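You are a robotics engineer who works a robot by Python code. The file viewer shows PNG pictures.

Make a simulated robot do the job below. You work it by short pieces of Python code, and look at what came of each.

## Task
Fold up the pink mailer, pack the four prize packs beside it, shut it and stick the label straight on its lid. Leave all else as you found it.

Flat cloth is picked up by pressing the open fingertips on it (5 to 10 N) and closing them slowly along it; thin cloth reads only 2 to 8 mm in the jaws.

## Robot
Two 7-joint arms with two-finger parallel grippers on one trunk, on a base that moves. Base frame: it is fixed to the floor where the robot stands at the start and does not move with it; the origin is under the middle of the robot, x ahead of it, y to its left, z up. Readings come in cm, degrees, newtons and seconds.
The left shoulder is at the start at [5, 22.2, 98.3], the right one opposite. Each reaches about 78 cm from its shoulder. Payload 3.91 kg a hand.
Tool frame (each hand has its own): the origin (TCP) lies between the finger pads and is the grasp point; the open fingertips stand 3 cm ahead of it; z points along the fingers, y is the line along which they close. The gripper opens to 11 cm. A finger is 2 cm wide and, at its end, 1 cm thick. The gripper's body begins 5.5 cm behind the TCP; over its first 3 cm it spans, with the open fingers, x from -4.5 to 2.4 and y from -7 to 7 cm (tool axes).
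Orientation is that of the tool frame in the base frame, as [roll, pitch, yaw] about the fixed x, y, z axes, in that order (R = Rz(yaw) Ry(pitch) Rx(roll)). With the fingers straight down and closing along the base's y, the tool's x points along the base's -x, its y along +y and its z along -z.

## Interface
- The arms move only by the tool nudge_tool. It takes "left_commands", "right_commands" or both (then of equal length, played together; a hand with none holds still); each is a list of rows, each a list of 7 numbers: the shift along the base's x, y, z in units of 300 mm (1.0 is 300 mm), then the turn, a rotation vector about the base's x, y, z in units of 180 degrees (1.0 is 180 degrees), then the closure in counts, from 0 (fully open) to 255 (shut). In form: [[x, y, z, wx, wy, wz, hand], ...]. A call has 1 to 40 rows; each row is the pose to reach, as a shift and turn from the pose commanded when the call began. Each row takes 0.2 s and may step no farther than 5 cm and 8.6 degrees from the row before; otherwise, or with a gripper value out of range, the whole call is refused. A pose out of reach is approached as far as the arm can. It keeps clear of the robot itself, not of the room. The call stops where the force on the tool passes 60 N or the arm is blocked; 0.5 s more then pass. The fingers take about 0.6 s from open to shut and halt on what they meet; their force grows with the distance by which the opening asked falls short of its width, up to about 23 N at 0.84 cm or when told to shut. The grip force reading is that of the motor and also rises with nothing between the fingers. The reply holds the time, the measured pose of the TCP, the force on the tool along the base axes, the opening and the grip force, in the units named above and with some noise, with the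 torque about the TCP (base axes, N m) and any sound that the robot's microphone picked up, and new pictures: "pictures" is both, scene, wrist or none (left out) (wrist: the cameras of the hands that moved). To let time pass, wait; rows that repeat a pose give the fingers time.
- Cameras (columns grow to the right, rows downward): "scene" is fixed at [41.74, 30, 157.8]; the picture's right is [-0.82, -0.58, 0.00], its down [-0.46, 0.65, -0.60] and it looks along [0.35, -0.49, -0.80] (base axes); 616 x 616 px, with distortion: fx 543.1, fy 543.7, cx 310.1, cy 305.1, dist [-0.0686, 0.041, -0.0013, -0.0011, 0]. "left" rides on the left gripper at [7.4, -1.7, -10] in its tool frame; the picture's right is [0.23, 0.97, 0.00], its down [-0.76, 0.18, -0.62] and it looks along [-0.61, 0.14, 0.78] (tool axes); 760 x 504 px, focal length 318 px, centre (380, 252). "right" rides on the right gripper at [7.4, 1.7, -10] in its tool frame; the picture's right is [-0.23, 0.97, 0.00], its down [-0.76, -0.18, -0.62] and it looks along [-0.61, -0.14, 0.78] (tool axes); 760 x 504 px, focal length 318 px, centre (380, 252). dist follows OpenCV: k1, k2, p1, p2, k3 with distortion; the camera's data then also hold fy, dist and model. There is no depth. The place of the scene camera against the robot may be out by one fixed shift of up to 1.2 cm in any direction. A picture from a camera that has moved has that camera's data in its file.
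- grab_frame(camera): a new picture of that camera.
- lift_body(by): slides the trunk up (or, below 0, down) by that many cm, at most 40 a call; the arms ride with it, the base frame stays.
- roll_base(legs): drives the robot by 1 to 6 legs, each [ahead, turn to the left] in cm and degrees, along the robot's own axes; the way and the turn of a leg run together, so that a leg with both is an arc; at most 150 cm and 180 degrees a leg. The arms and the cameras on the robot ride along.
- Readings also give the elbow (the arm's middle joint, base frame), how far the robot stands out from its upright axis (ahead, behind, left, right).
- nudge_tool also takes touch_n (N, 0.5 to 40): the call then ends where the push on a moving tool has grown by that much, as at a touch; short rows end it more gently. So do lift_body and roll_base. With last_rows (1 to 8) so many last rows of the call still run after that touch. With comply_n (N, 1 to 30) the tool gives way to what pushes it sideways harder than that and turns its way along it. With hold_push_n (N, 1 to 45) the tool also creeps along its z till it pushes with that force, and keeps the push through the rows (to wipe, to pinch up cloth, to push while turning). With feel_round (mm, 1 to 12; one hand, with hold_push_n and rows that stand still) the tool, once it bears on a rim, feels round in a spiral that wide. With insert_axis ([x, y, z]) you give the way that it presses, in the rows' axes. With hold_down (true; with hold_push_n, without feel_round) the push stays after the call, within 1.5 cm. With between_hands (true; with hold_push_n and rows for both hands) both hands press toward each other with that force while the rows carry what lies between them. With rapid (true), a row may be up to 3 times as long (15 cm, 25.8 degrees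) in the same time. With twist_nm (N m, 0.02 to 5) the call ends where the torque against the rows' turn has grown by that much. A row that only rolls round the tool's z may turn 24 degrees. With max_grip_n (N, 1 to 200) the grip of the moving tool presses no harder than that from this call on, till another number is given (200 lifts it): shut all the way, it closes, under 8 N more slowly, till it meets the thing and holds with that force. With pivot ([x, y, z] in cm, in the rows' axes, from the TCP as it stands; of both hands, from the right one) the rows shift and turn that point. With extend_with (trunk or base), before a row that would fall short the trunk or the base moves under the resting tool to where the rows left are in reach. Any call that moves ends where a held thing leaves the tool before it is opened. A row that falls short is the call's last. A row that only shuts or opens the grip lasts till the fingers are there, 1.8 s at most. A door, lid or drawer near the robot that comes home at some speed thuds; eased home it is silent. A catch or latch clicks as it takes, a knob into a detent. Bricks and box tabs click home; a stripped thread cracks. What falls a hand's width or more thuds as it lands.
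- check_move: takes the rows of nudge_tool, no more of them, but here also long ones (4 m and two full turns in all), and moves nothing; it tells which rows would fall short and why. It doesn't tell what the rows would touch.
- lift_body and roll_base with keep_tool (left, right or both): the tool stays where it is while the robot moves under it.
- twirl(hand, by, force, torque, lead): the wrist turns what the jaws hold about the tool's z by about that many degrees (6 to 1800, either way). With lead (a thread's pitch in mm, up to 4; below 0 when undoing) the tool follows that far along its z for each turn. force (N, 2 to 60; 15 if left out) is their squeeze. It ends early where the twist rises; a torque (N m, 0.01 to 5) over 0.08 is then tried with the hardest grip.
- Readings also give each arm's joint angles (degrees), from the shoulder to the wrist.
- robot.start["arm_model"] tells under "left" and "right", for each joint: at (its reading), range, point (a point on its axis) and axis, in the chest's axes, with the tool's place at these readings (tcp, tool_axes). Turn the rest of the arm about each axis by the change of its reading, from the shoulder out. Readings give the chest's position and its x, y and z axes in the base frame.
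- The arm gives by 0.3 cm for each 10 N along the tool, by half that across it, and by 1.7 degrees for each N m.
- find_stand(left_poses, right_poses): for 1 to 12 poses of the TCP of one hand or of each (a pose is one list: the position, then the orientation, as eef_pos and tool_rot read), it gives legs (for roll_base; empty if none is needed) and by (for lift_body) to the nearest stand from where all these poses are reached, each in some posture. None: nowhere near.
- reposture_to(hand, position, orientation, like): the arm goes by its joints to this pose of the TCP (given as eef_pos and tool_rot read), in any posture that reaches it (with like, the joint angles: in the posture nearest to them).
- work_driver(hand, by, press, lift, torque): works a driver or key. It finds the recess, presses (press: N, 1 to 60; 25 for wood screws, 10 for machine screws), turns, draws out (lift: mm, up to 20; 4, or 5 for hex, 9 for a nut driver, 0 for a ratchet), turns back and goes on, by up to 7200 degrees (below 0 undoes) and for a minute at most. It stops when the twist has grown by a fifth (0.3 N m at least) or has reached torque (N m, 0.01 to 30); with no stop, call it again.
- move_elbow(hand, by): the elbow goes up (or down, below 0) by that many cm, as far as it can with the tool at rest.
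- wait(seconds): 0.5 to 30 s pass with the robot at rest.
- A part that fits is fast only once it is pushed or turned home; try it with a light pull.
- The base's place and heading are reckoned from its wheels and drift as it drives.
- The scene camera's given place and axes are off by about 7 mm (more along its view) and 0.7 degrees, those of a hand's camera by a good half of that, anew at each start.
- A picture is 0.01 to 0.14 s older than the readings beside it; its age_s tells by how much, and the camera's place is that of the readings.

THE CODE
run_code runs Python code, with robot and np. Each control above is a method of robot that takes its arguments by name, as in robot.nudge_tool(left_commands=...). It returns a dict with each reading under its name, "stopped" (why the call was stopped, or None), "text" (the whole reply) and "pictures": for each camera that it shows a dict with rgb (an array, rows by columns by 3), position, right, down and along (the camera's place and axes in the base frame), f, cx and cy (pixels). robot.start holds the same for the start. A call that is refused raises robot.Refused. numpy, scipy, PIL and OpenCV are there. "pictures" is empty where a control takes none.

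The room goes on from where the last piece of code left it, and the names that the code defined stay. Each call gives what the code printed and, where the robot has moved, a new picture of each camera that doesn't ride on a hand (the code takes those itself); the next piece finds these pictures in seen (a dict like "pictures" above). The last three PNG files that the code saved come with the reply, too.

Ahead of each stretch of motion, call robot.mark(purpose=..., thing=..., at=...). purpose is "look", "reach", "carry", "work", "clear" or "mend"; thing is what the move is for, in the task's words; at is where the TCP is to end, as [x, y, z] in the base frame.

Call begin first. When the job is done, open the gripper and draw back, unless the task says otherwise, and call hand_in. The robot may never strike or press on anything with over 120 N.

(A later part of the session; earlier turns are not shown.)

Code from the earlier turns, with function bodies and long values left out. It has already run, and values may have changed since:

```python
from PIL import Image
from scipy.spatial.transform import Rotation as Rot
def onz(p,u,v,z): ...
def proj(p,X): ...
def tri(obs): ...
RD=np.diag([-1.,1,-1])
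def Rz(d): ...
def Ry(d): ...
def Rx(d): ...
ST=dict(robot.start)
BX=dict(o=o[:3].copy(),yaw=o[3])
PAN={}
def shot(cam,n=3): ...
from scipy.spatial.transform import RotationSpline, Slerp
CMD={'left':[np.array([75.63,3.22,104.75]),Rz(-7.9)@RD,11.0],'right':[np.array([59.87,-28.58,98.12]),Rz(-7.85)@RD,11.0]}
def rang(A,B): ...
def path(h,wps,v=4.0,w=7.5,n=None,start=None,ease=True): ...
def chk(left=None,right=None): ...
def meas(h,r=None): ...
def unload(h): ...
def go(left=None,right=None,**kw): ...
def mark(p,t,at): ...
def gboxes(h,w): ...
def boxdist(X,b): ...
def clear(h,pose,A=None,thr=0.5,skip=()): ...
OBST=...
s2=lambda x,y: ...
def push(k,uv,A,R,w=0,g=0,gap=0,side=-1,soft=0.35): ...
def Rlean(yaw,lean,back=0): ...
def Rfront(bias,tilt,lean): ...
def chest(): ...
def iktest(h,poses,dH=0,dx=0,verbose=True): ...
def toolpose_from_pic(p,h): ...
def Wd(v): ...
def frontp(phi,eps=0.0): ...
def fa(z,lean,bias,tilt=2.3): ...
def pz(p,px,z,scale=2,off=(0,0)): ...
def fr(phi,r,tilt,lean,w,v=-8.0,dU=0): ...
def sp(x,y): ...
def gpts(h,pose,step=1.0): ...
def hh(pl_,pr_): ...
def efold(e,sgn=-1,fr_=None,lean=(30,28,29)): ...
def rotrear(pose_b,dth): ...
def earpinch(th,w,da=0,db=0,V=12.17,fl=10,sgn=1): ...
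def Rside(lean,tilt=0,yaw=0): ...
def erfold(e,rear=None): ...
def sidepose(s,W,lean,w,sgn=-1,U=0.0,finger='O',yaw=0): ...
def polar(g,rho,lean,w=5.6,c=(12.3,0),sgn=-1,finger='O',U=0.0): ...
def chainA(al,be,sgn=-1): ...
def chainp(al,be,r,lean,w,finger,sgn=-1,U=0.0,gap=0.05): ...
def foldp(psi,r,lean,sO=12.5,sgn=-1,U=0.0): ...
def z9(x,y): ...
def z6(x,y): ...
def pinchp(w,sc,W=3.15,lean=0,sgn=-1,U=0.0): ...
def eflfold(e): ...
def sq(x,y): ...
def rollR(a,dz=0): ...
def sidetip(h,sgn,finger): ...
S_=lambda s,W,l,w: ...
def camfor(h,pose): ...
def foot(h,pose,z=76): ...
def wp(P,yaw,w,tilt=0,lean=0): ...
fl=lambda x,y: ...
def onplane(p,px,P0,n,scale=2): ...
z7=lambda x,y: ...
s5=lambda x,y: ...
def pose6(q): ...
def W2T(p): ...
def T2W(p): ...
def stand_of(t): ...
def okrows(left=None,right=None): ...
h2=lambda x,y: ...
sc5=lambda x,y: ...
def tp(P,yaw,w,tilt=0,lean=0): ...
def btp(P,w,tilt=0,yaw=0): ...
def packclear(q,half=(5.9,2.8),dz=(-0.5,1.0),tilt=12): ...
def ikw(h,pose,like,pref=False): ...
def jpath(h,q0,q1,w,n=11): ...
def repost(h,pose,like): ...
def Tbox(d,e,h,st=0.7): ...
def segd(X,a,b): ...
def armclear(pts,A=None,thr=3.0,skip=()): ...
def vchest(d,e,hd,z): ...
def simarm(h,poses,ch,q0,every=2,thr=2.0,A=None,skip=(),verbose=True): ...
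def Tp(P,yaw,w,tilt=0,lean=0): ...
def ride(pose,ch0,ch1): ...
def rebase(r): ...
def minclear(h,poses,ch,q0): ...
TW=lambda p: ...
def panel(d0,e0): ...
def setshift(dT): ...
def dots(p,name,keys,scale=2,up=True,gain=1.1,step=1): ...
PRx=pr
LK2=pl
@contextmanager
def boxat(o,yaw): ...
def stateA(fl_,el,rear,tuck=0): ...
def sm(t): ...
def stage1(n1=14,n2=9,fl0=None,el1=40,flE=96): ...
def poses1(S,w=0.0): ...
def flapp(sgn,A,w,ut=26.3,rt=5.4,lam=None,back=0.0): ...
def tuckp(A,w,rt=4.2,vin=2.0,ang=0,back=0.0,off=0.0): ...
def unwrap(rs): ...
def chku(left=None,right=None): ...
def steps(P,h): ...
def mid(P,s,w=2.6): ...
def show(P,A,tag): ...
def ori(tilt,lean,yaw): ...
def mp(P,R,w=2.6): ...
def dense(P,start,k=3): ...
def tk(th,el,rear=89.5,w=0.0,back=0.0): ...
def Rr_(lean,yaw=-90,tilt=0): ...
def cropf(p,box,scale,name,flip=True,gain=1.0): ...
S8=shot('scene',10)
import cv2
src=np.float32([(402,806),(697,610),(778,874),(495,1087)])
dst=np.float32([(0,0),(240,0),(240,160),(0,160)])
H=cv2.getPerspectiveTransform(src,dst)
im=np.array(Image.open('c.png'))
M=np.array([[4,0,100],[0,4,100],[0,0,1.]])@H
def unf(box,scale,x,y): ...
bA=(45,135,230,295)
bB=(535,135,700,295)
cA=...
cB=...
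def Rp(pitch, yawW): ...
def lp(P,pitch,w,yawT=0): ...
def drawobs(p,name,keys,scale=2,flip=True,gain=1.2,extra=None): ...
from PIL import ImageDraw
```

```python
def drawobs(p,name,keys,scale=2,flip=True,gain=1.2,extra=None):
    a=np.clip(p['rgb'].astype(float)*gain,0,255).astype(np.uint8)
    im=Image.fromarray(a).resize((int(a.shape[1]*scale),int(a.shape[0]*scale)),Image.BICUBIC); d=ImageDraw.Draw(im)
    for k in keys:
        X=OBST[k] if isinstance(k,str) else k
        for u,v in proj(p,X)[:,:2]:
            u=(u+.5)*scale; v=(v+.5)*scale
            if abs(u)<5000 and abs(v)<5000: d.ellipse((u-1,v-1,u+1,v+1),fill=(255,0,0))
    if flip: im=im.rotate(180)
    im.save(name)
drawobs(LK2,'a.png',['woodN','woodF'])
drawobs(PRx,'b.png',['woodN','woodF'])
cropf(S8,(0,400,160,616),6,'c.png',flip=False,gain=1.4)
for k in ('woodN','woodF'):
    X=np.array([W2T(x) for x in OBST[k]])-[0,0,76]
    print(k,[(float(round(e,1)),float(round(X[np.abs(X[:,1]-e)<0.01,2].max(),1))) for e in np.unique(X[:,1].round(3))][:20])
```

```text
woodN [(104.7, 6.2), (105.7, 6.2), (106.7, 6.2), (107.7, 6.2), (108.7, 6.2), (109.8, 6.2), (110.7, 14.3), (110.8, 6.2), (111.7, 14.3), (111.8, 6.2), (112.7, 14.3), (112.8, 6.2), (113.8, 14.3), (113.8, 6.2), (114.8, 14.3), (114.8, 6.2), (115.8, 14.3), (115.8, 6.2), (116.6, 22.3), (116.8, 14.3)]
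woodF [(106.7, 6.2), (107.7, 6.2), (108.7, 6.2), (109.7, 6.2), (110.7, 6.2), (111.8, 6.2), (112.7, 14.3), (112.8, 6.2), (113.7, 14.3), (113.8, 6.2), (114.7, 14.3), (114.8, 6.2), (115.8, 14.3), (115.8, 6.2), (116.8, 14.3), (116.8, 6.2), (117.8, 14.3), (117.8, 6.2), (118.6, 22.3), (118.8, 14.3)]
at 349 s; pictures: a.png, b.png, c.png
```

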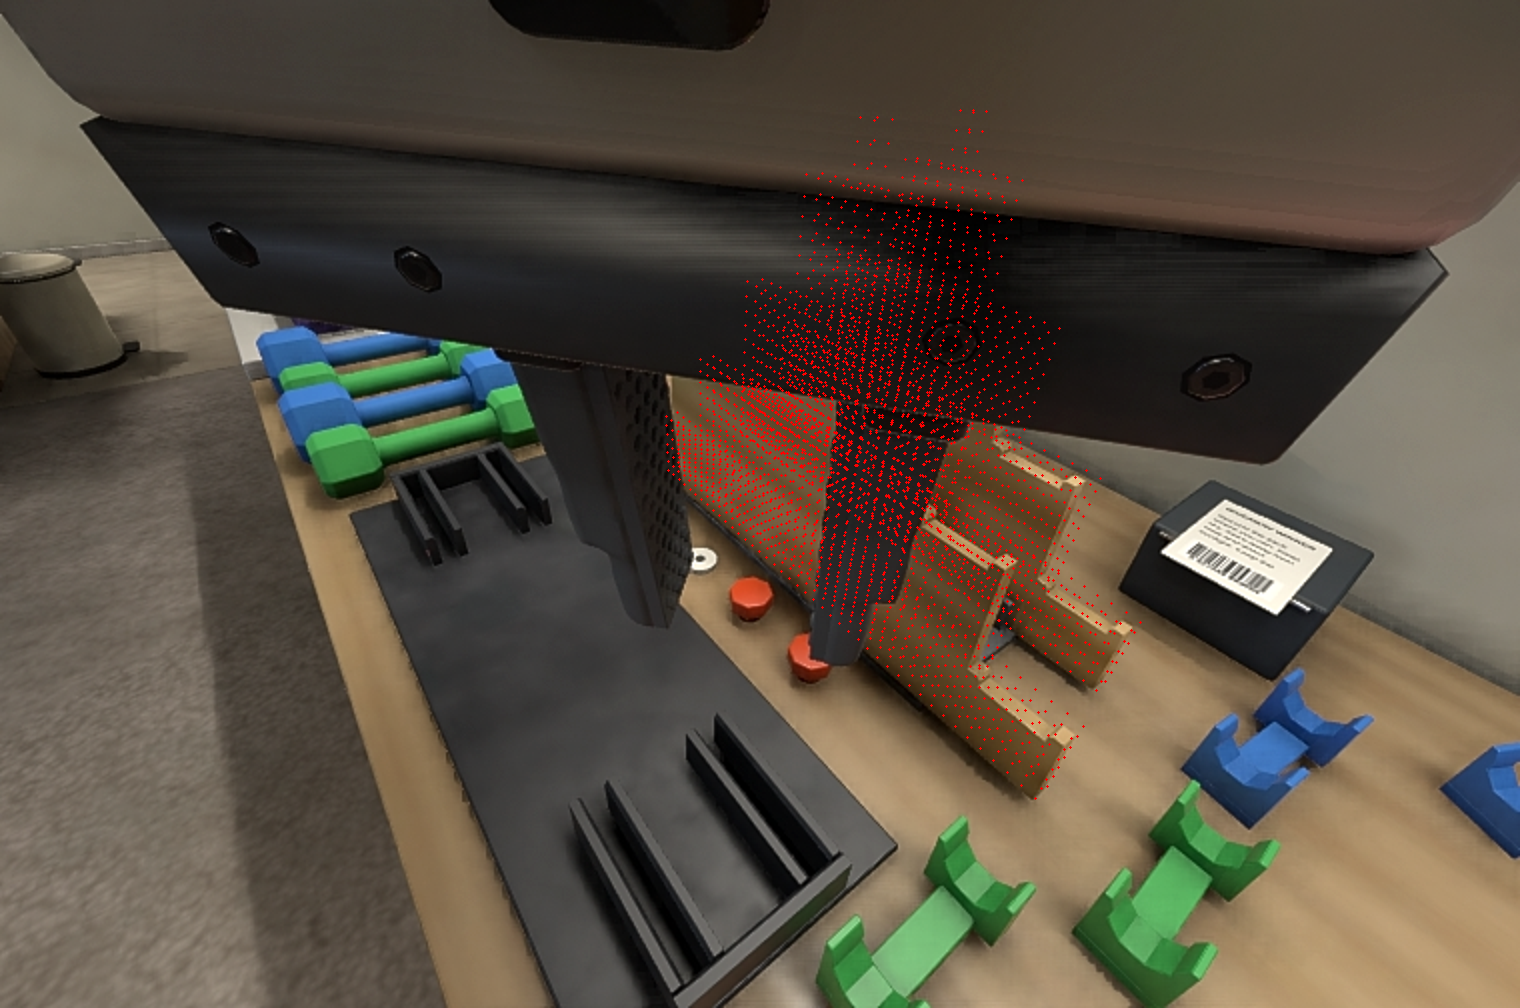

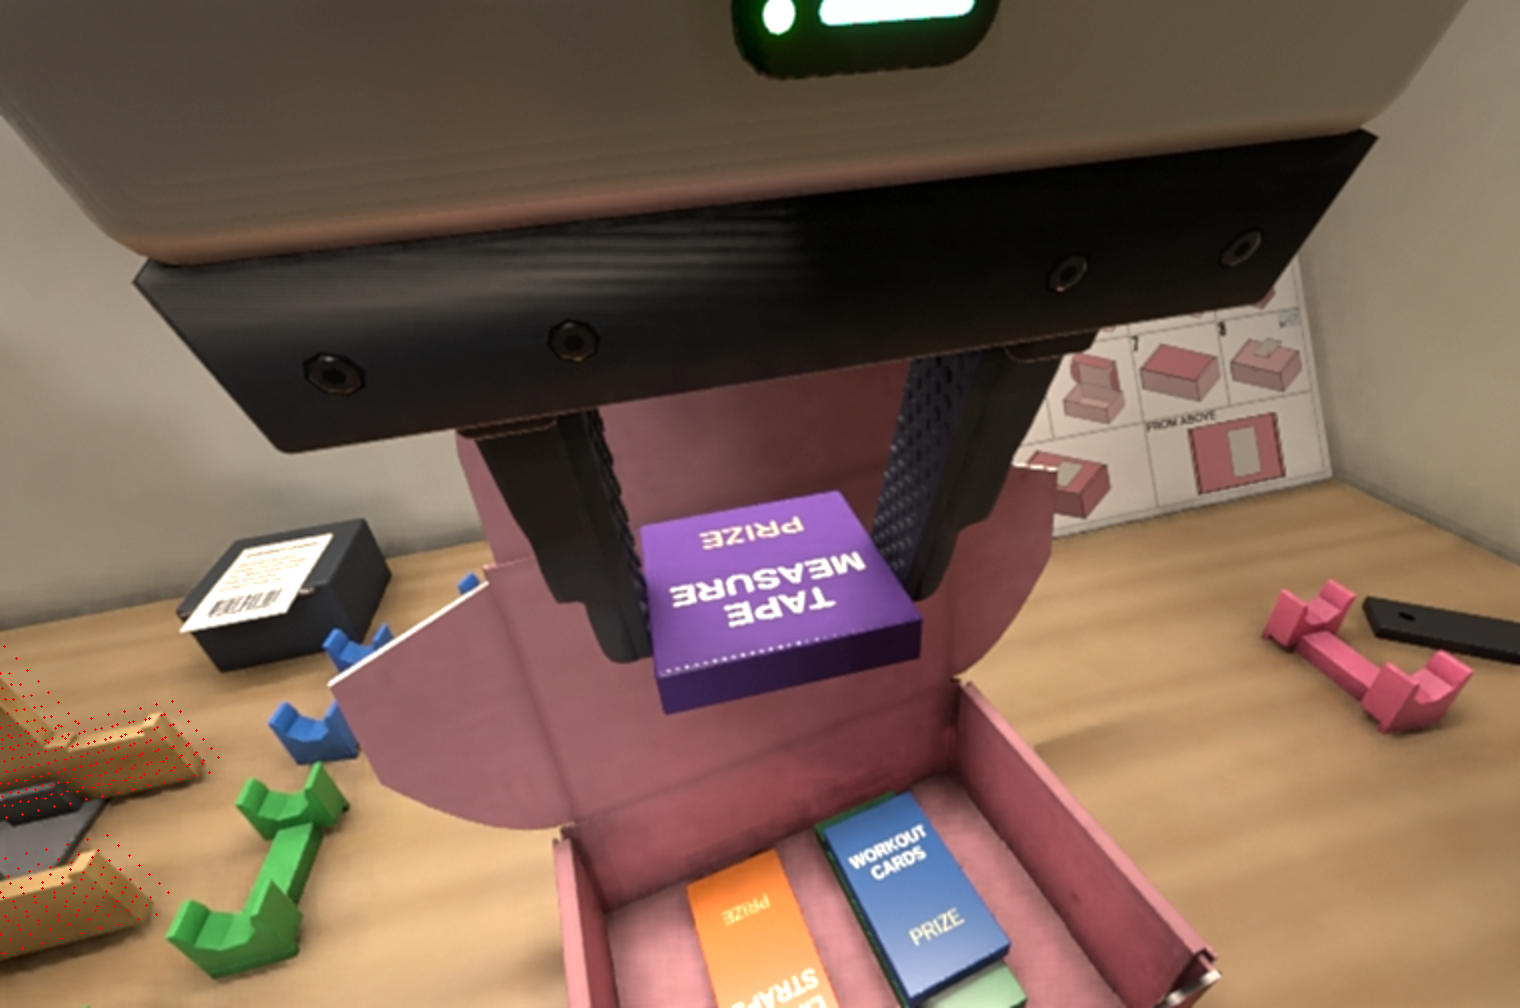

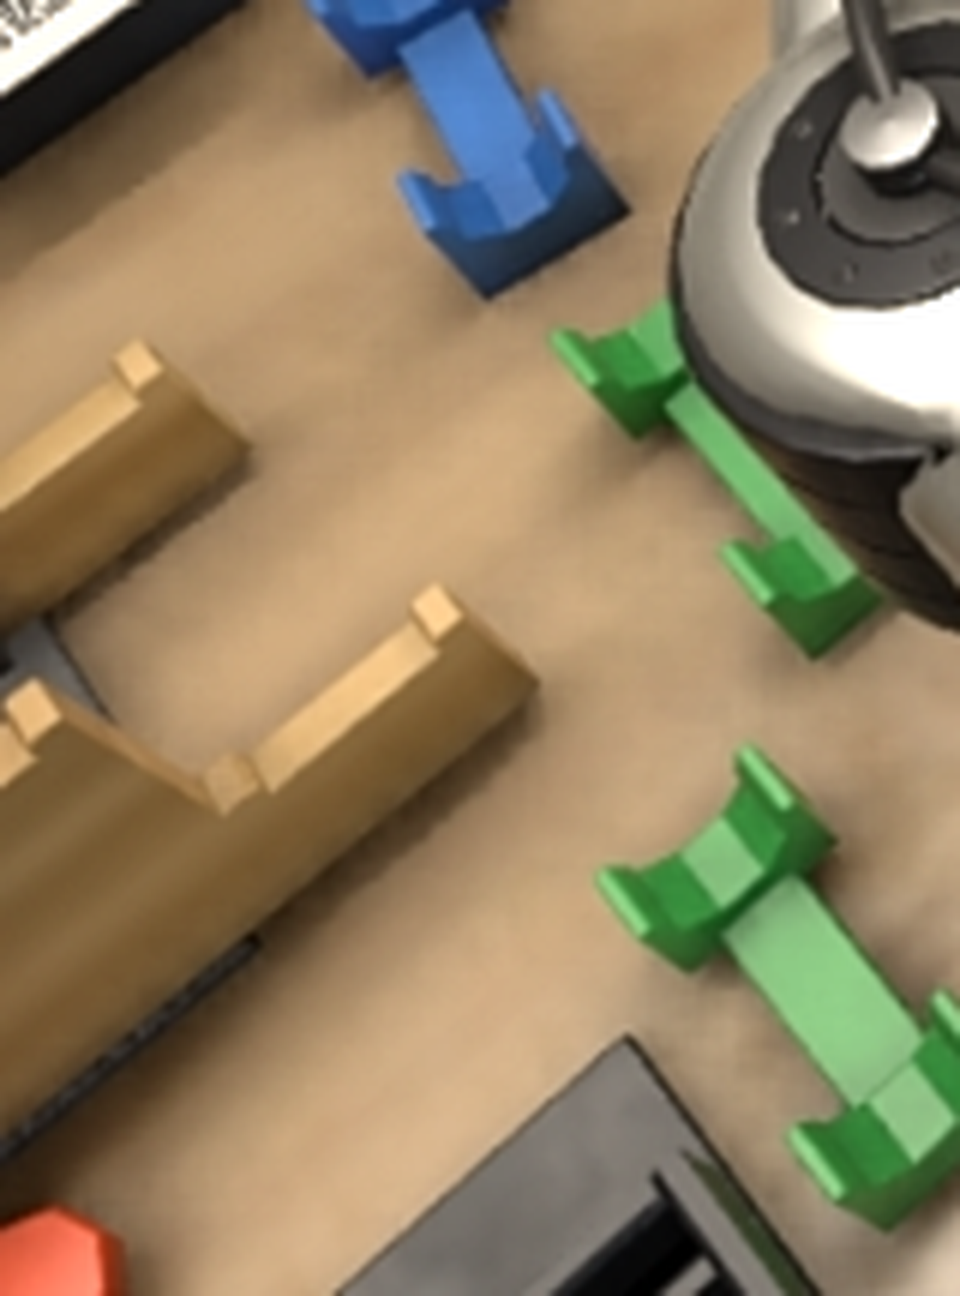

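```python
def sc(x,y,box=(0,400),s=6): return (S8,box[0]+x/s-0.5,box[1]+y/s-0.5)
def f2(p,x,y): return (p,(1520-x)/2-0.5,(1008-y)/2-0.5)
def Tt(X): return (W2T(X)-[0,0,76]).round(2)
pts={'farpost':[sc(138,364),f2(LK2,1122,632),f2(PRx,157,719)],'nearpost':[sc(437,610),f2(LK2,1062,737),f2(PRx,92,857)],
'near2':[sc(33,708),f2(LK2,1005,560)],'blueNL':[sc(418,200),f2(LK2,1226,722),f2(PRx,282,708)],'blueNR':[sc(558,117),f2(LK2,1295,775)],
'greenFL':[sc(575,358),f2(LK2,1191,790),f2(PRx,246,785)],'greenNL':[sc(747,574),f2(LK2,1123,878)],
'nearbase':[sc(538,683),f2(LK2,1036,798)],'farbase':[sc(250,445),f2(LK2,1091,689)],
'labNR':[sc(272,716,(0,325),10),(LK2,*unf(bA,7,762,691)),(PRx,*unf(bB,7,585,681))],
'dispBNR':[sc(456,714,(0,325),10),(LK2,*unf(bA,7,745,921))],'dispDNR':[sc(283,520,(0,325),10),(LK2,*unf(bA,7,938,682)),(PRx,*unf(bB,7,724,574))],
'blueFL':[sc(518,730,(0,325),10),f2(LK2,1296,677)]}
for k,o in pts.items():
    X,e=tri(o); print(k,Tt(X),e, '| S+LK2',Tt(tri(o[:2])[0]), '| S+PRx',Tt(tri([o[0],o[2]])[0]) if len(o)>2 else '')
for k in ('blue1','green2','green1'): X=np.array([Tt(x) for x in OBST[k]]); print(k,X.min(0),X.max(0))
```

```text
farpost [ 41.81 107.02   5.92] [0.39, 0.29, 0.17] | S+LK2 [ 43.   107.16   4.64] | S+PRx [ 41.69 106.86   6.26]
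nearpost [ 31.29 104.98   5.85] [0.3, 0.28, 0.08] | S+LK2 [ 32.16 105.11   4.56] | S+PRx [ 31.22 104.78   6.16]
near2 [ 31.44 111.44  13.9 ] [0.3, 0.3] | S+LK2 [ 31.44 111.44  13.9 ] | S+PRx 
blueNL [41.81 99.8   4.38] [0.31, 0.29, 0.13] | S+LK2 [42.68 99.77  3.33] | S+PRx [41.57 99.56  4.84]
blueNR [42.05 95.82  3.4 ] [0.23, 0.23] | S+LK2 [42.05 95.82  3.4 ] | S+PRx 
greenFL [35.   99.18  4.75] [0.23, 0.22, 0.09] | S+LK2 [35.7  99.15  3.78] | S+PRx [34.86 99.    5.08]
greenNL [27.74 99.18  4.21] [0.11, 0.11] | S+LK2 [27.74 99.18  4.21] | S+PRx 
nearbase [ 31.4  104.65  -0.48] [0.11, 0.11] | S+LK2 [ 31.4  104.65  -0.48] | S+PRx 
farbase [ 42.47 106.89  -0.93] [0.28, 0.28] | S+LK2 [ 42.47 106.89  -0.93] | S+PRx 
labNR [ 50.13 101.25   7.21] [0.43, 0.17, 0.27] | S+LK2 [ 51.03 101.2    6.53] | S+PRx [ 49.94 101.09   7.45]
dispBNR [54.59 99.16 -0.91] [0.19, 0.19] | S+LK2 [54.59 99.16 -0.91] | S+PRx 
dispDNR [53.3  99.32  7.27] [0.35, 0.19, 0.17] | S+LK2 [54.1  99.25  6.64] | S+PRx [53.06 99.16  7.56]
blueFL [50.13 98.47  3.61] [0.16, 0.16] | S+LK2 [50.13 98.47  3.61] | S+PRx 
blue1 [ 4.020e+01  9.405e+01 -5.000e-02] [51.09 99.94  5.45]
green2 [ 2.668e+01  9.439e+01 -5.000e-02] [37.18 99.39  5.45]
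green1 [ 1.4470e+01  1.0144e+02 -5.0000e-02] [ 24.77 106.44   5.45]
at 349 s; pictures: none, as the robot has not moved
```

```python
def boxpts(d,e,h,st=0.6):
    g=[np.linspace(a,b,max(2,int(np.ceil((b-a)/st))+1)) for a,b in (d,e,h)]
    X=np.stack(np.meshgrid(*g,indexing='ij'),-1).reshape(-1,3)
    m=np.zeros(len(X),bool)
    for i,(a,b) in enumerate((d,e,h)): m|=(np.abs(X[:,i]-a)<1e-6)|(np.abs(X[:,i]-b)<1e-6)
    return np.array([T2W(x+[0,0,76]) for x in X[m]])
OBST['disp']=np.vstack([boxpts((53.3,64.3),(99.2,111),(0,7.15),0.8),boxpts((52.7,53.3),(100.2,110),(6.8,7.15))])
OBST['blue1']=boxpts((40.4,50.6),(94.6,100),(0,4.9),0.8); OBST['green2']=boxpts((26.5,36.5),(94.4,99.4),(0,5.1),0.8)
OBST['woodF']=np.vstack([OBST['woodF'],boxpts((41.1,42.6),(106.4,108),(0,6.2),0.5)]); OBST['woodN']=np.vstack([OBST['woodN'],boxpts((30.6,32),(104.3,106),(0,6.2),0.5)])
def Rp(pitch,yawW,side=1): return Rz(yawW)@Ry(-(90-pitch))@Rz(90*side)@RD
def lp(P,pitch,w,yawT=0,side=1):
    R=Rp(pitch,yawT-8,side); return (T2W(np.array(P,float)+[0,0,76])-3*R[:,2],R,w)
KS=['blue1','green2','woodN','woodF']
def mc(g):
    p,R,w=g; best=(99,)
    for k in KS:
        X=(OBST[k]-p)@R
        for n,b in gboxes('left',w).items():
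            d=boxdist(X,b).min()
            if d<best[0]: best=(round(float(d),1),n+'/'+k)
    return best
for side in (1,-1):
  for e in (105.1,104,103):
    for yaw in (0,8,15,22):
        print(side,e,yaw,[mc(lp((51.9,e,7.35),pt,2.5,yaw,side)) for pt in (18,22,26,30)])
for side in (1,-1):
  for yaw in (0,10,20):
    R=Rp(8,BX['yaw']+yaw,side); g=mp((-4,-1.8,9.3),R,0)
    print(side,yaw); simarm('left',[g],chest(),[60,20,-80,90,30,40,120*side],skip=tuple(PAN))
```

```text
1 105.1 0 [(-1.2, 'body/woodF'), (-0.6, 'body/woodF'), (-0.1, 'body/woodF'), (0.6, 'body/woodF')]
1 105.1 8 [(-1.1, 'body/woodF'), (-0.6, 'body/woodF'), (-0.1, 'body/woodF'), (0.6, 'body/woodF')]
1 105.1 15 [(-0.4, 'body/woodF'), (-0.4, 'body/woodF'), (-0.1, 'body/woodF'), (0.6, 'body/woodF')]
1 105.1 22 [(-0.1, 'body/blue1'), (0.4, 'body/blue1'), (0.9, 'body/woodF'), (1.1, 'body/woodF')]
1 104 0 [(-1.2, 'body/woodF'), (-0.6, 'body/woodF'), (-0.1, 'body/woodF'), (0.6, 'body/woodF')]
1 104 8 [(-0.6, 'body/woodF'), (-0.6, 'body/woodF'), (-0.0, 'body/woodF'), (0.6, 'body/woodF')]
1 104 15 [(-0.2, 'body/blue1'), (0.5, 'body/blue1'), (0.6, 'body/woodF'), (0.9, 'body/woodF')]
1 104 22 [(-0.2, 'body/blue1'), (0.4, 'body/blue1'), (1.1, 'body/blue1'), (1.9, 'body/blue1')]
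1 103 0 [(-1.1, 'body/woodF'), (-0.6, 'body/woodF'), (-0.1, 'body/woodF'), (0.6, 'body/woodF')]
1 103 8 [(-0.1, 'body/blue1'), (0.3, 'body/woodF'), (0.4, 'body/woodF'), (0.7, 'body/woodF')]
1 103 15 [(-0.2, 'body/blue1'), (0.4, 'body/blue1'), (1.1, 'body/blue1'), (1.8, 'body/woodF')]
1 103 22 [(-0.2, 'body/blue1'), (0.5, 'body/blue1'), (1.1, 'body/blue1'), (1.6, 'f+b/blue1')]
-1 105.1 0 [(-1.1, 'body/woodF'), (-0.6, 'body/woodF'), (-0.1, 'body/woodF'), (-0.0, 'cam/woodF')]
-1 105.1 8 [(-0.0, 'body/blue1'), (0.3, 'body/woodF'), (0.3, 'body/woodF'), (0.7, 'body/woodF')]
-1 105.1 15 [(-0.1, 'body/blue1'), (0.5, 'body/blue1'), (1.1, 'cam/woodN'), (1.3, 'cam/woodN')]
-1 105.1 22 [(-0.2, 'body/blue1'), (0.4, 'body/blue1'), (1.2, 'body/blue1'), (1.9, 'body/blue1')]
-1 104 0 [(-0.2, 'body/blue1'), (0.0, 'body/woodF'), (0.0, 'body/woodF'), (-0.0, 'cam/woodF')]
-1 104 8 [(-0.1, 'body/blue1'), (0.5, 'body/blue1'), (1.2, 'body/blue1'), (1.1, 'cam/woodF')]
-1 104 15 [(-0.2, 'body/blue1'), (0.5, 'body/blue1'), (1.1, 'body/blue1'), (1.8, 'cam/woodN')]
-1 104 22 [(-0.2, 'body/blue1'), (0.4, 'body/blue1'), (1.1, 'body/blue1'), (1.9, 'body/blue1')]
-1 103 0 [(-0.2, 'body/blue1'), (0.4, 'body/blue1'), (0.3, 'cam/woodF'), (-0.0, 'cam/woodF')]
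-1 103 8 [(-0.1, 'body/blue1'), (0.5, 'body/blue1'), (1.2, 'body/blue1'), (1.6, 'cam/woodF')]
-1 103 15 [(-0.2, 'body/blue1'), (0.4, 'body/blue1'), (1.1, 'body/blue1'), (1.8, 'f-b/blue1')]
-1 103 22 [(-0.2, 'body/blue1'), (0.4, 'body/blue1'), (1.1, 'body/blue1'), (1.6, 'f-b/blue1')]
1 0
0 tip [25.6 67.5  9.4] [-19, -20, -31, 99, -95, -27, 160] 0.0 elb [-22.  79.  13.] D 41.0  | 
1 10
0 tip [25.6 67.5  9.4] [-14, -20, -37, 92, -100, -45, 168] 0.0 elb [-20.  79.  13.] D 43.5  | 
1 20
0 tip [25.6 67.5  9.4] [-2, -16, -48, 85, -90, -69, 169] 0.2 elb [-14.  80.  12.] D 45.9  | 
-1 0
0 tip [25.6 67.5  9.4] [-20, -20, -27, 95, 56, 23, -169] 1.0 elb [-23.  79.  14.] D 42.5  | 
-1 10
0 tip [25.6 67.5  9.4] [-15, -20, -33, 87, 60, 41, -169] 1.3 elb [-21.  79.  13.] D 45.2  | 
-1 20
0 tip [25.6 67.5  9.4] [-6, -20, -40, 77, 69, 61, -169] 1.6 elb [-16.  79.  13.] D 48.4  |
at 349 s; pictures: none, as the robot has not moved
```

```python
GY=12
def Rl(pitch,yawW,gy=None,roll=0): # label frame yaw, pitched about the label's width axis; hand yawed by gy inside the label plane; camera left
    gy=GY if gy is None else gy
    return Rz(yawW)@Ry(pitch)@Rx(roll)@Rz(gy)@Ry(-90)@Rz(-90)@RD
def lq(P,pitch,w,gy=None,yawT=0):
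    R=Rl(pitch,yawT-8,gy); return (T2W(np.array(P,float)+[0,0,76])-3*R[:,2],R,w)
print(Rl(30,0).round(2))
for e in (105.1,104.4):
    for gy in (6,10,14,18):
        print(e,gy,[mc(lq((52.2,e,7.75),pt,4,gy)) for pt in (22,26,28,30)])
GY=14
g=lq((52.2,104.6,7.75),27,4); pre=lq((45.6,102.6,12.0),27,4)
c=tuple(CMD['left']); print(rang(c[1],pre[1]))
Sl=Slerp([0,1],Rot.from_matrix([c[1],pre[1]]))
def wT(P,R,w): return (T2W(np.array(P,float)+[0,0,76])-3*R[:,2],R,w)
LW=[wT((35.8,77.5,13.5),Sl(0.12).as_matrix(),0.5),wT((39,92,16.5),Sl(0.68).as_matrix(),3),wT((42.5,100.5,14.8),Sl(0.95).as_matrix(),4),pre]
RW=[mp((-4,-5,11.5),Rr_(36),0),mp((2.5,-8.5,13.5),Rr_(36),0)]
PL=path('left',LW); PRr=path('right',RW,n=9); PRr=PRr+[PRr[-1]]*(len(PL)-len(PRr))
print(len(PL),steps(PL,'left'))
q=simarm('left',PL,chest(),ST['left_joint angles'],every=2,thr=2.5,skip=tuple(PAN))
q=simarm('left',dense([g],pre,4),chest(),q,every=1,thr=2.5,skip=tuple(PAN))
back=path('left',[lq((50,104,14),27,0),lq((42,96,18),20,0),mp((-3,12,17),Rl(12,-6),0),mp((-3.8,-1.8,11.5),Rl(8,-6),0)],start=(g[0],g[1],0))
q=simarm('left',back,chest(),q,every=2,thr=2.5,skip=tuple(PAN))
print([hh(a,b) for a,b in zip(PL[:6],PRr[:6])])
print(chku(PL,PRr))
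print(chku(PL[1::2]+[g]+back))
```

```text
[[-0.18  0.5   0.85]
 [ 0.98  0.    0.21]
 [ 0.1   0.87 -0.49]]
105.1 6 [(-0.1, 'body/woodF'), (0.4, 'body/woodF'), (0.4, 'cam/woodF'), (0.3, 'cam/woodF')]
105.1 10 [(0.4, 'body/woodF'), (0.6, 'body/woodF'), (0.9, 'body/woodF'), (0.9, 'cam/woodF')]
105.1 14 [(0.4, 'body/blue1'), (1.0, 'body/blue1'), (1.3, 'body/woodF'), (1.5, 'body/woodF')]
105.1 18 [(0.3, 'body/blue1'), (0.8, 'body/blue1'), (1.1, 'body/blue1'), (1.4, 'body/blue1')]
104.4 6 [(0.5, 'body/woodF'), (0.6, 'body/woodF'), (0.5, 'cam/woodF'), (0.3, 'cam/woodF')]
104.4 10 [(0.6, 'body/blue1'), (1.2, 'body/woodF'), (1.1, 'cam/woodF'), (1.1, 'cam/woodF')]
104.4 14 [(0.4, 'body/blue1'), (1.0, 'body/blue1'), (1.3, 'body/blue1'), (1.6, 'body/blue1')]
104.4 18 [(0.3, 'body/blue1'), (0.8, 'body/blue1'), (1.1, 'body/blue1'), (1.4, 'body/blue1')]
101.38922974359575
16 (np.float64(3.03), np.float64(7.2))
0 tip [35.6 75.3 10.2] [81, 9, -90, 57, 81, -84, 46] 0.0 elb [14. 94. 35.] D 53.4  | 
2 tip [35.9 78.6 13.9] [86, 14, -93, 67, 77, -88, 42] 0.0 elb [14. 96. 38.] D 51.0  | 
4 tip [36.5 82.2 14.9] [89, 19, -97, 76, 70, -87, 37] 0.0 elb [13. 99. 39.] D 48.6  | 
6 tip [37.3 85.8 15.7] [91, 24, -102, 85, 62, -85, 31] 0.0 elb [ 12. 102.  40.] D 46.0  | 
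8 tip [38.3 89.5 16.3] [93, 30, -108, 92, 52, -80, 25] 0.0 elb [ 11. 104.  41.] D 43.5  | 
10 tip [39.4 93.6 16.5] [95, 37, -113, 98, 40, -74, 20] 0.0 elb [  9. 107.  41.] D 41.5  | 
12 tip [41.1 98.3 15.7] [94, 44, -120, 98, 24, -63, 15] 0.0 elb [  7. 110.  41.] D 41.3  | 
14 tip [ 44.3 101.9  13.2] [90, 45, -123, 89, 10, -50, 16] 0.0 elb [  6. 111.  39.] D 44.6  | 
15 tip [ 45.6 102.6  12. ] [87, 44, -123, 84, 7, -46, 17] 0.0 elb [  7. 110.  38.] D 46.3  | cam/woodN:1.4
0 tip [ 47.3 103.1  10.9] [85, 41, -122, 77, 7, -43, 18] 0.0 elb [  7. 109.  37.] D 48.3  | cam/woodN:1.0
1 tip [ 48.9 103.6   9.9] [83, 38, -122, 70, 7, -39, 18] 0.0 elb [  8. 108.  36.] D 50.3  | cam/woodN:1.0
2 tip [ 50.5 104.1   8.8] [81, 34, -122, 62, 7, -35, 19] 0.0 elb [  9. 106.  35.] D 52.3  | body/blue1:2.2 cam/woodN:0.9
3 tip [ 52.2 104.6   7.7] [78, 30, -121, 52, 7, -30, 19] 0.0 elb [ 10. 105.  34.] D 54.3  | body/blue1:1.2 body2/blue1:2.5 cam/woodN:1.8 body/woodF:1.6 cam/woodF:2.0 f+/disp:2.3 f-/disp:1.5
0 tip [ 51.8 104.5   9.7] [82, 33, -122, 58, 10, -32, 17] 0.0 elb [ 10. 106.  35.] D 53.2  | cam/woodN:1.4 f-/disp:2.0
2 tip [ 49.  103.4  15. ] [90, 41, -123, 77, 12, -41, 14] 0.0 elb [  8. 109.  39.] D 48.4  | 
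4 tip [43.7 97.8 17.7] [92, 44, -122, 97, 6, -59, 18] 0.0 elb [  7. 110.  40.] D 41.8  | 
6 tip [37.7 92.5 18. ] [90, 42, -122, 111, 1, -78, 23] 0.0 elb [  7. 110.  39.] D 36.4  | 
8 tip [30.9 87.6 17.7] [85, 36, -122, 122, -3, -98, 26] 0.0 elb [  9. 107.  37.] D 31.8  | 
10 tip [26.4 82.4 17.2] [69, 29, -112, 124, -14, -112, 18] 0.0 elb [  9. 104.  30.] D 31.2  | 
12 tip [25.5 76.2 15.6] [51, 19, -97, 114, -31, -112, 4] 0.0 elb [ 6. 99. 22.] D 35.1  | 
14 tip [25.6 69.3 12.4] [46, 6, -98, 98, -35, -110, 6] 0.0 elb [ 6. 92. 19.] D 41.6  | 
15 tip [25.8 67.6 11.6] [45, 2, -99, 92, -35, -109, 7] 0.0 elb [ 6. 90. 19.] D 43.4  | 
[(4.0, 'cam'), (4.5, 'cam'), (5.7, 'cam'), (6.8, 'cam'), (7.5, 'cam'), (8.2, 'cam')]
every row is in reach
every row is in reach
at 349 s; pictures: scene
```

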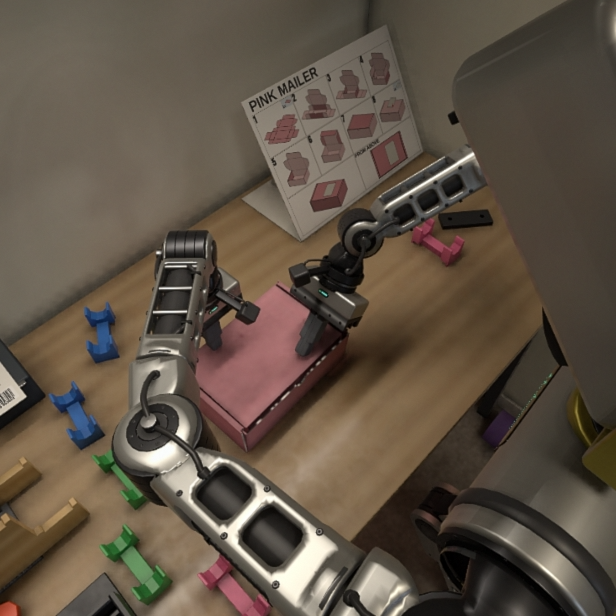

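```python
g=lq((52.2,104.6,7.75),28,4); pre=lq((46.3,102.0,12.6),28,4)
c=tuple(CMD['left']); Sl=Slerp([0,1],Rot.from_matrix([c[1],pre[1]]))
LW=[wT((35.8,77.5,13.5),Sl(0.12).as_matrix(),0.5),wT((39,91,17),Sl(0.68).as_matrix(),3),wT((43,99.3,15.6),Sl(0.95).as_matrix(),4),pre]
PL=path('left',LW); PRr=path('right',RW,n=9); PRr=PRr+[PRr[-1]]*(len(PL)-len(PRr))
q=simarm('left',PL[-5:],chest(),[93,30,-108,92,52,-80,25],every=1,thr=3,skip=tuple(PAN))
if chk(PL,PRr):
    mark('reach','label',pre[0]); r=go(PL,PRr)
    LA=shot('left',4); RA=shot('right',3); SA=shot('scene',6)
    cropf(LA,(0,0,760,504),2,'l.png',flip=False); cropf(RA,(0,0,760,504),2,'r.png',flip=False); cropf(SA,(0,0,616,616),2,'s.png',flip=False,gain=1.2)
```

```text
0 tip [40.5 95.  16.8] [95, 39, -116, 98, 34, -69, 16] 0.0 elb [  8. 108.  41.] D 41.3  | 
1 tip [41.6 97.3 16.3] [95, 42, -119, 98, 26, -63, 14] 0.0 elb [  7. 110.  41.] D 41.6  | 
2 tip [43.1 99.4 15.5] [93, 44, -122, 95, 18, -56, 12] 0.0 elb [  6. 111.  40.] D 42.7  | 
3 tip [ 45.  101.1  13.8] [90, 43, -122, 88, 13, -50, 13] 0.0 elb [  7. 110.  39.] D 45.0  | 
4 tip [ 46.3 102.   12.6] [88, 42, -122, 82, 10, -46, 14] 0.0 elb [  7. 110.  38.] D 46.7  | cam/woodN:2.3
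check: every row is in reach
t 352.4 stopped: None | chest [27.25, 3.28, 115.71] | ["left joints allow a turn about the tool's z of: [200.0, -290.0]", "right joints allow a turn about the tool's z of: [260.0, -110.0]", 'stops so far: 2, the hardest at 74 N']
left B [15.19 31.24 14.11] err [-0.06 -0.02  0.11] [-0.  -0.1  0.2] F [-0.6  0.4  0.3] T [-0.01  0.03 -0.01] open 3.94 0.1 q [89, 42, -122, 83, 11, -47, 14]
right B [  2.47 -10.23  15.98] err [-0.02  0.03  0.05] [-0.  -0.1  0.1] F [0.2 0.2 0.4] T [0.01 0.01 0.01] open 0.0 17.8 q [90, 37, -106, 80, -54, 53, -63]
at 352 s; pictures: scene, l.png, r.png, s.png
```

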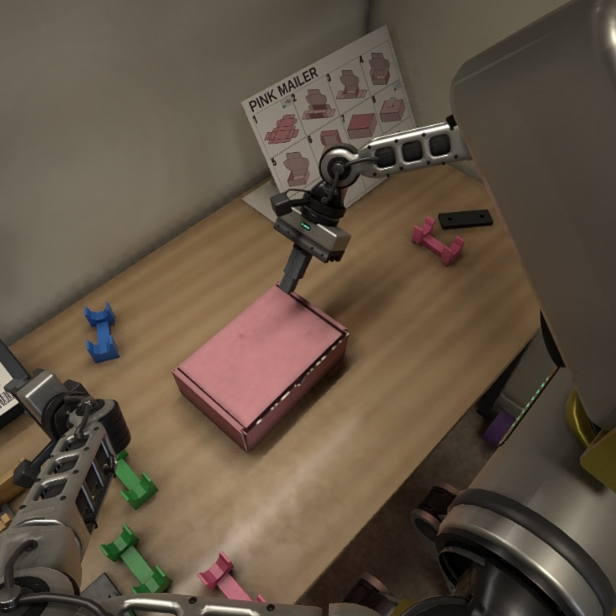

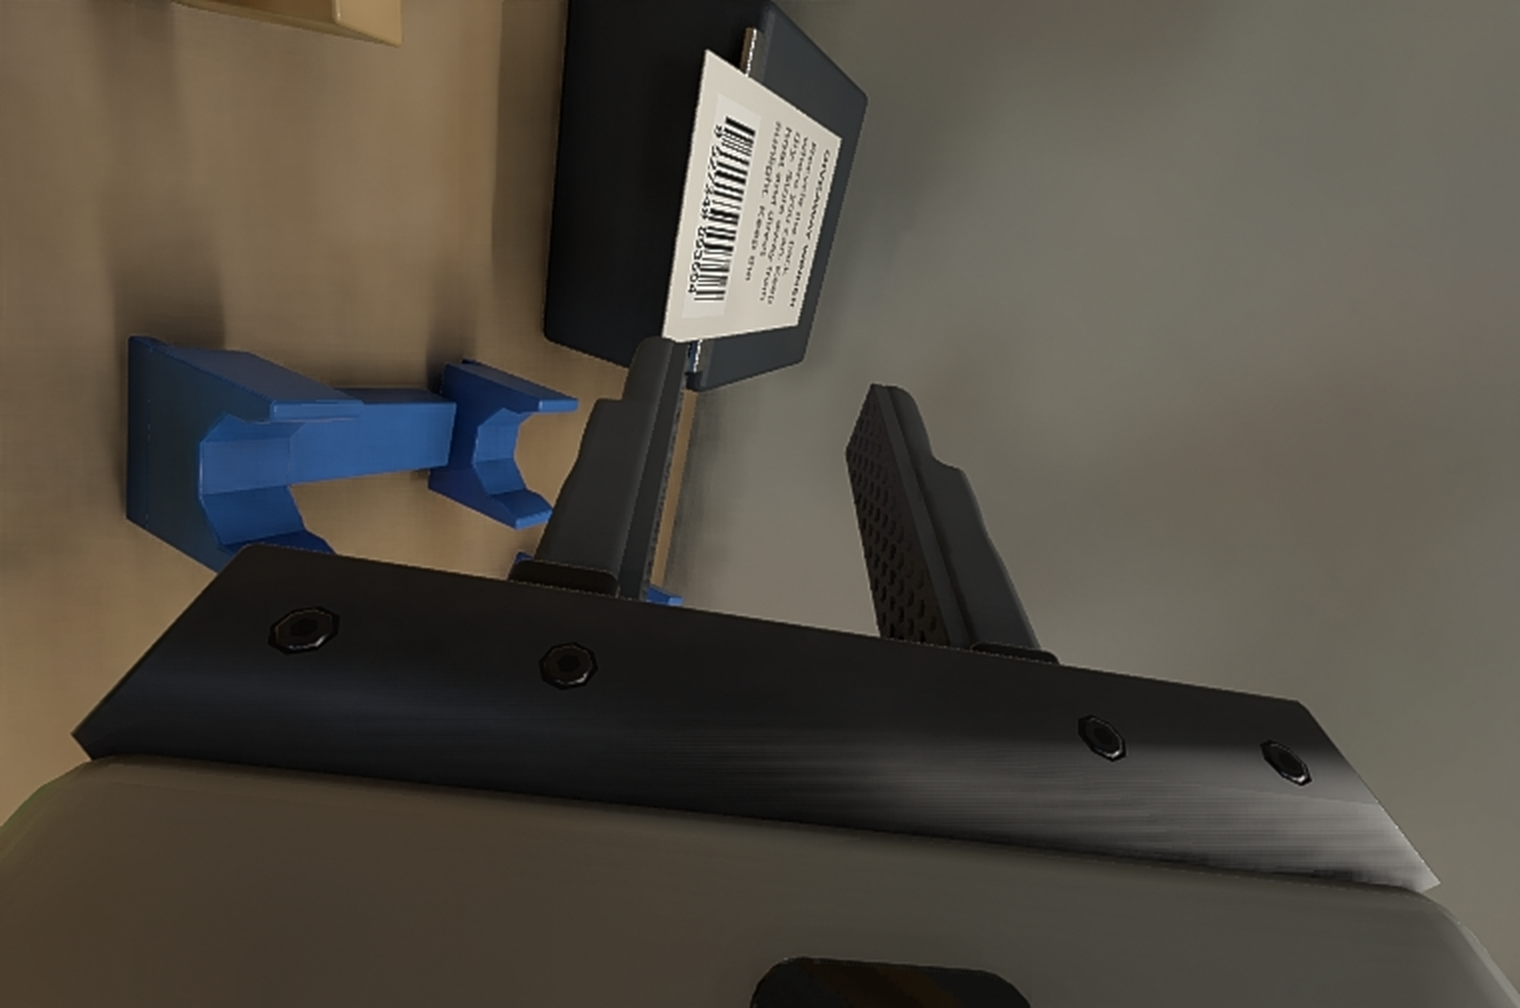

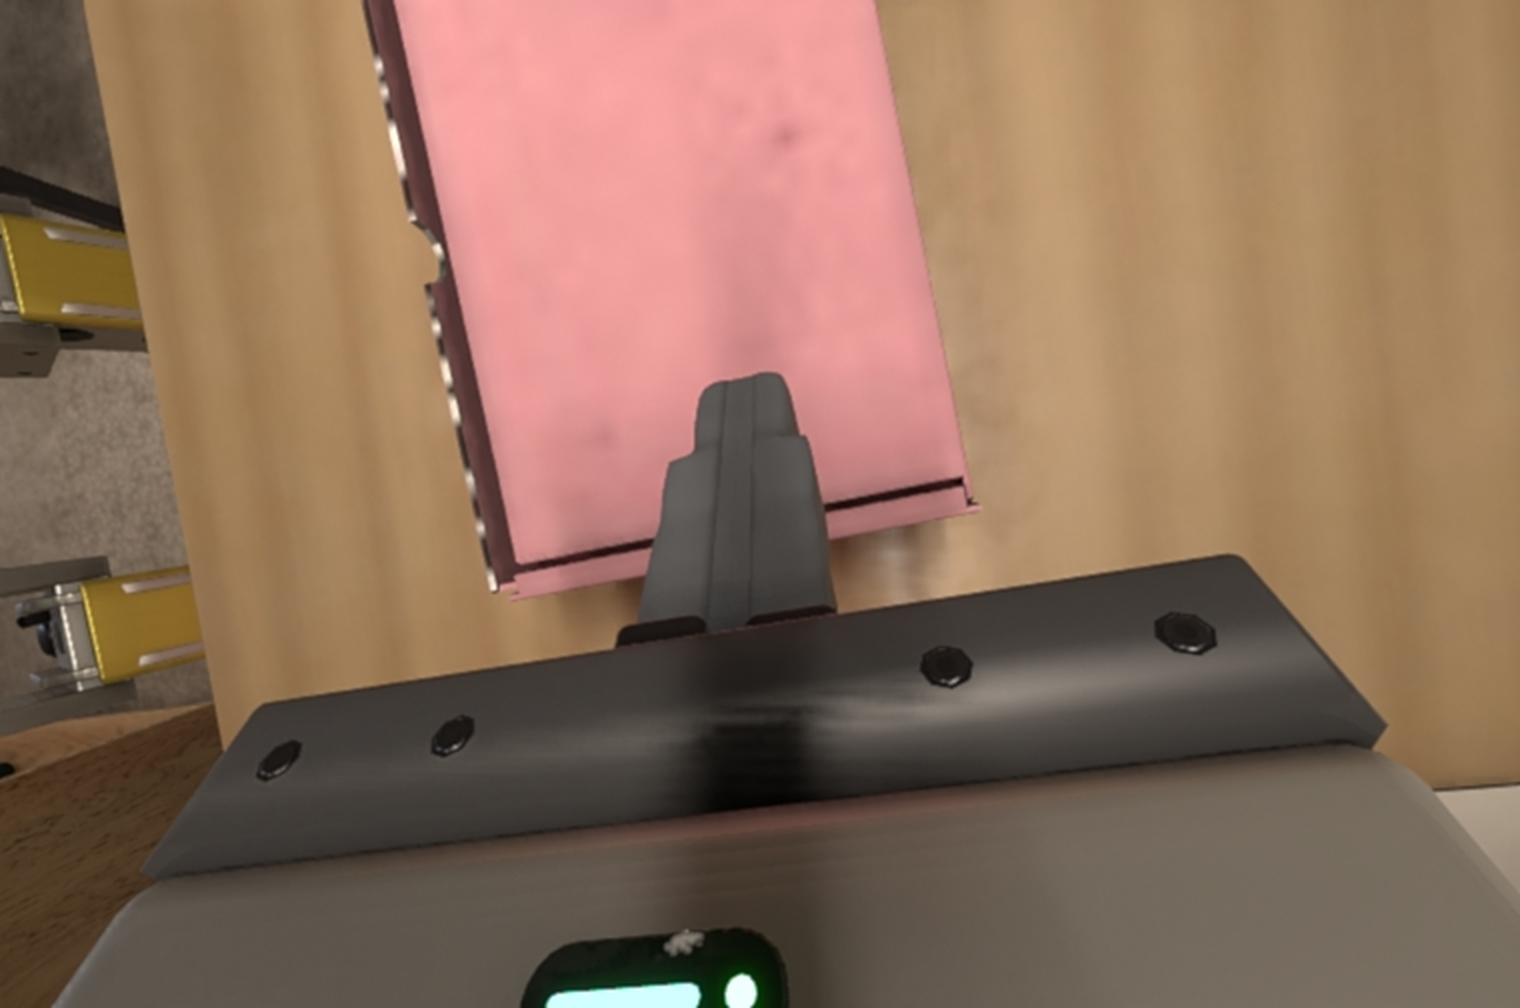

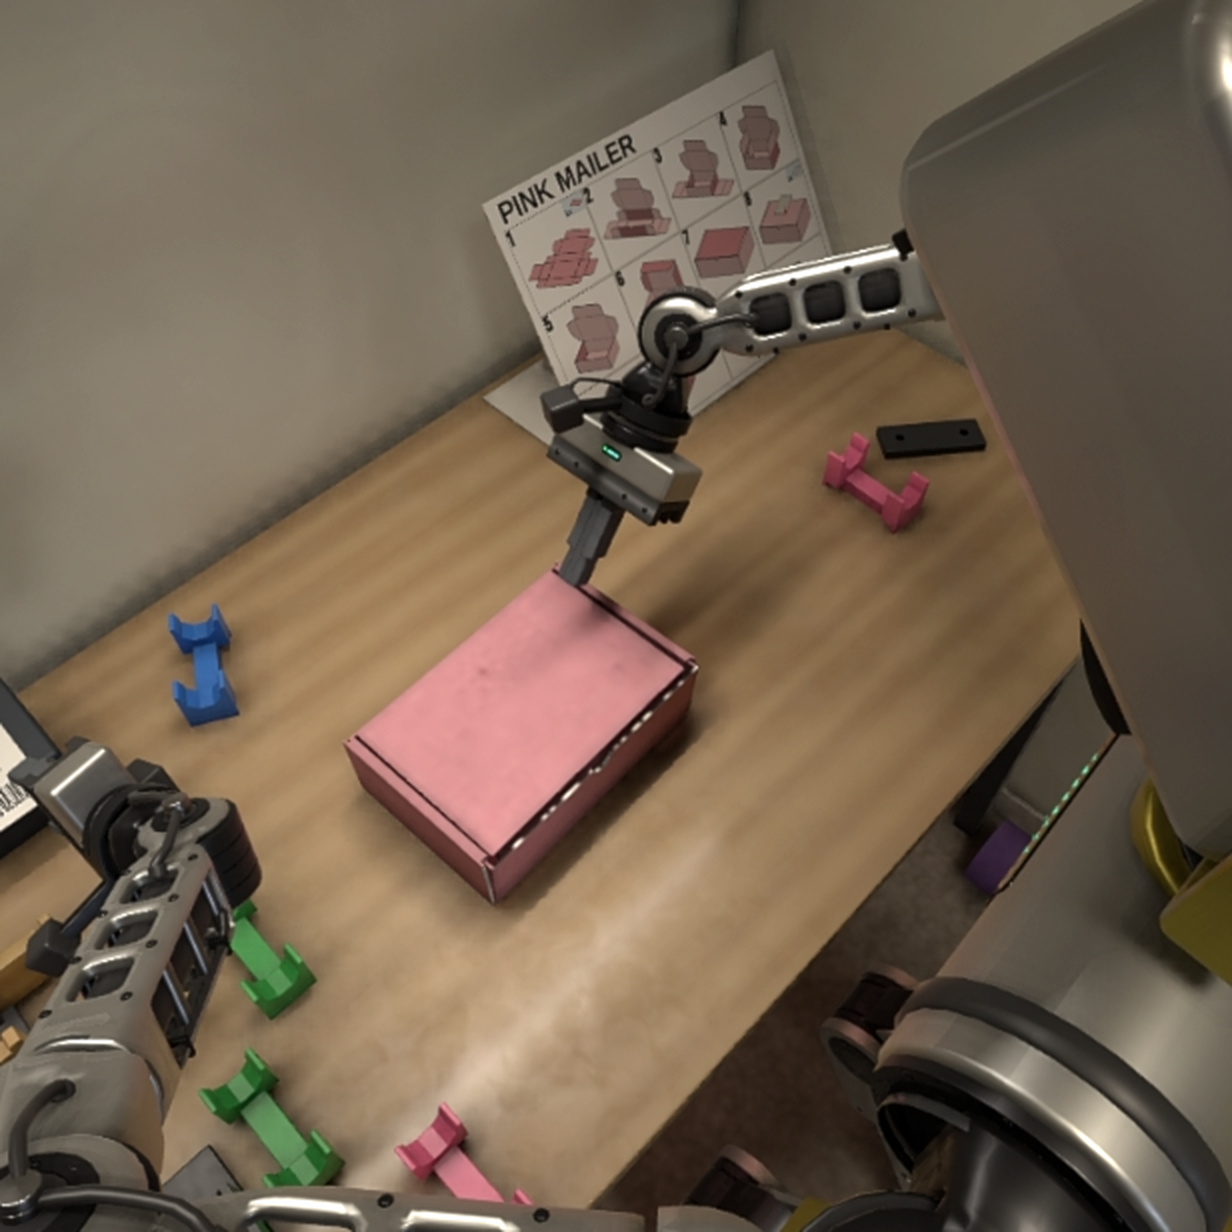

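```python
def u2(p,x,y): return (p,x/2-0.5,y/2-0.5)
cL=dict(NL=(707,50),NR=(662,336),FL=(843,140),FR=(796,325),DNR=(703,390),DFR=(803,362),DFL=(868,100))
print('cam',Tt(np.array(LA['position'])))
for k,v in cL.items():
    o=[u2(LA,*v),(LK2,*unf(bA,7,*cA[k])),(PRx,*unf(bB,7,*cB[k]))]
    X,e=tri(o); print(k,Tt(X),e,'| LA+PRx',Tt(tri([o[0],o[2]])[0]), '| on h7.2',Tt(onz(LA,*u2(LA,*v)[1:],83.2)))
X,e=tri([u2(LA,662,336),sc(272,716,(0,325),10)]); print('NR with scene',Tt(X),e)
X,e=tri([u2(LA,703,390),sc(283,520,(0,325),10)]); print('DNR with scene',Tt(X),e)
X,e=tri([u2(LA,545,342),sc(456,714,(0,325),10)]); print('BNR with scene',Tt(X),e, Tt(onz(LA,*u2(LA,545,342)[1:],76)))
X,e=tri([u2(LA,400,44),sc(250,445)]); print('farbase with scene',Tt(X),e)
X,e=tri([u2(LA,129,337),sc(488,297)]); print('blue base with scene',Tt(X),e, Tt(onz(LA,*u2(LA,129,337)[1:],76)))
X,e=tri([u2(LA,318,410),sc(418,200)]); print('blue horn with scene',Tt(X),e)
cropf(LA,(310,0,450,210),6,'l.png',flip=False,gain=1.5)
```

```text
cam [ 33.03 105.52  17.4 ]
NL [ 49.77 109.06   7.37] [0.04, 0.04, 0.0] | LA+PRx [ 49.83 109.1    7.35] | on h7.2 [ 50.1  109.16   7.2 ]
NR [ 50.31 101.57   6.98] [0.15, 0.17, 0.1] | LA+PRx [ 50.37 101.68   6.93] | on h7.2 [ 50.09 101.76   7.2 ]
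FL [ 61.06 109.15   7.51] [0.05, 0.07, 0.03] | LA+PRx [ 61.17 109.21   7.49] | on h7.2 [ 62.01 109.32   7.2 ]
FR [ 61.57 101.58   7.27] [0.05, 0.07, 0.07] | LA+PRx [ 61.62 101.62   7.26] | on h7.2 [ 61.67 101.6    7.2 ]
DNR [53.39 99.54  7.16] [0.11, 0.11, 0.03] | LA+PRx [53.44 99.59  7.17] | on h7.2 [53.49 99.59  7.2 ]
DFR [63.87 99.56  7.2 ] [0.1, 0.12, 0.03] | LA+PRx [63.96 99.63  7.19] | on h7.2 [63.99 99.63  7.2 ]
DFL [ 63.95 111.21   7.14] [0.06, 0.03, 0.04] | LA+PRx [ 63.98 111.22   7.15] | on h7.2 [ 63.97 111.24   7.2 ]
NR with scene [ 51.43 101.21   6.24] [0.27, 0.27]
DNR with scene [54.12 99.22  6.77] [0.2, 0.2]
BNR with scene [54.73 98.98 -1.13] [0.0, 0.0] [53.4  99.38 -0.  ]
farbase with scene [ 25.34 104.    26.95] [0.39, 0.39]
blue base with scene [41.11 99.94 -0.75] [0.32, 0.32] [ 40.47 100.35  -0.  ]
blue horn with scene [42.26 99.54  3.59] [0.2, 0.2]
at 352 s; pictures: l.png
```

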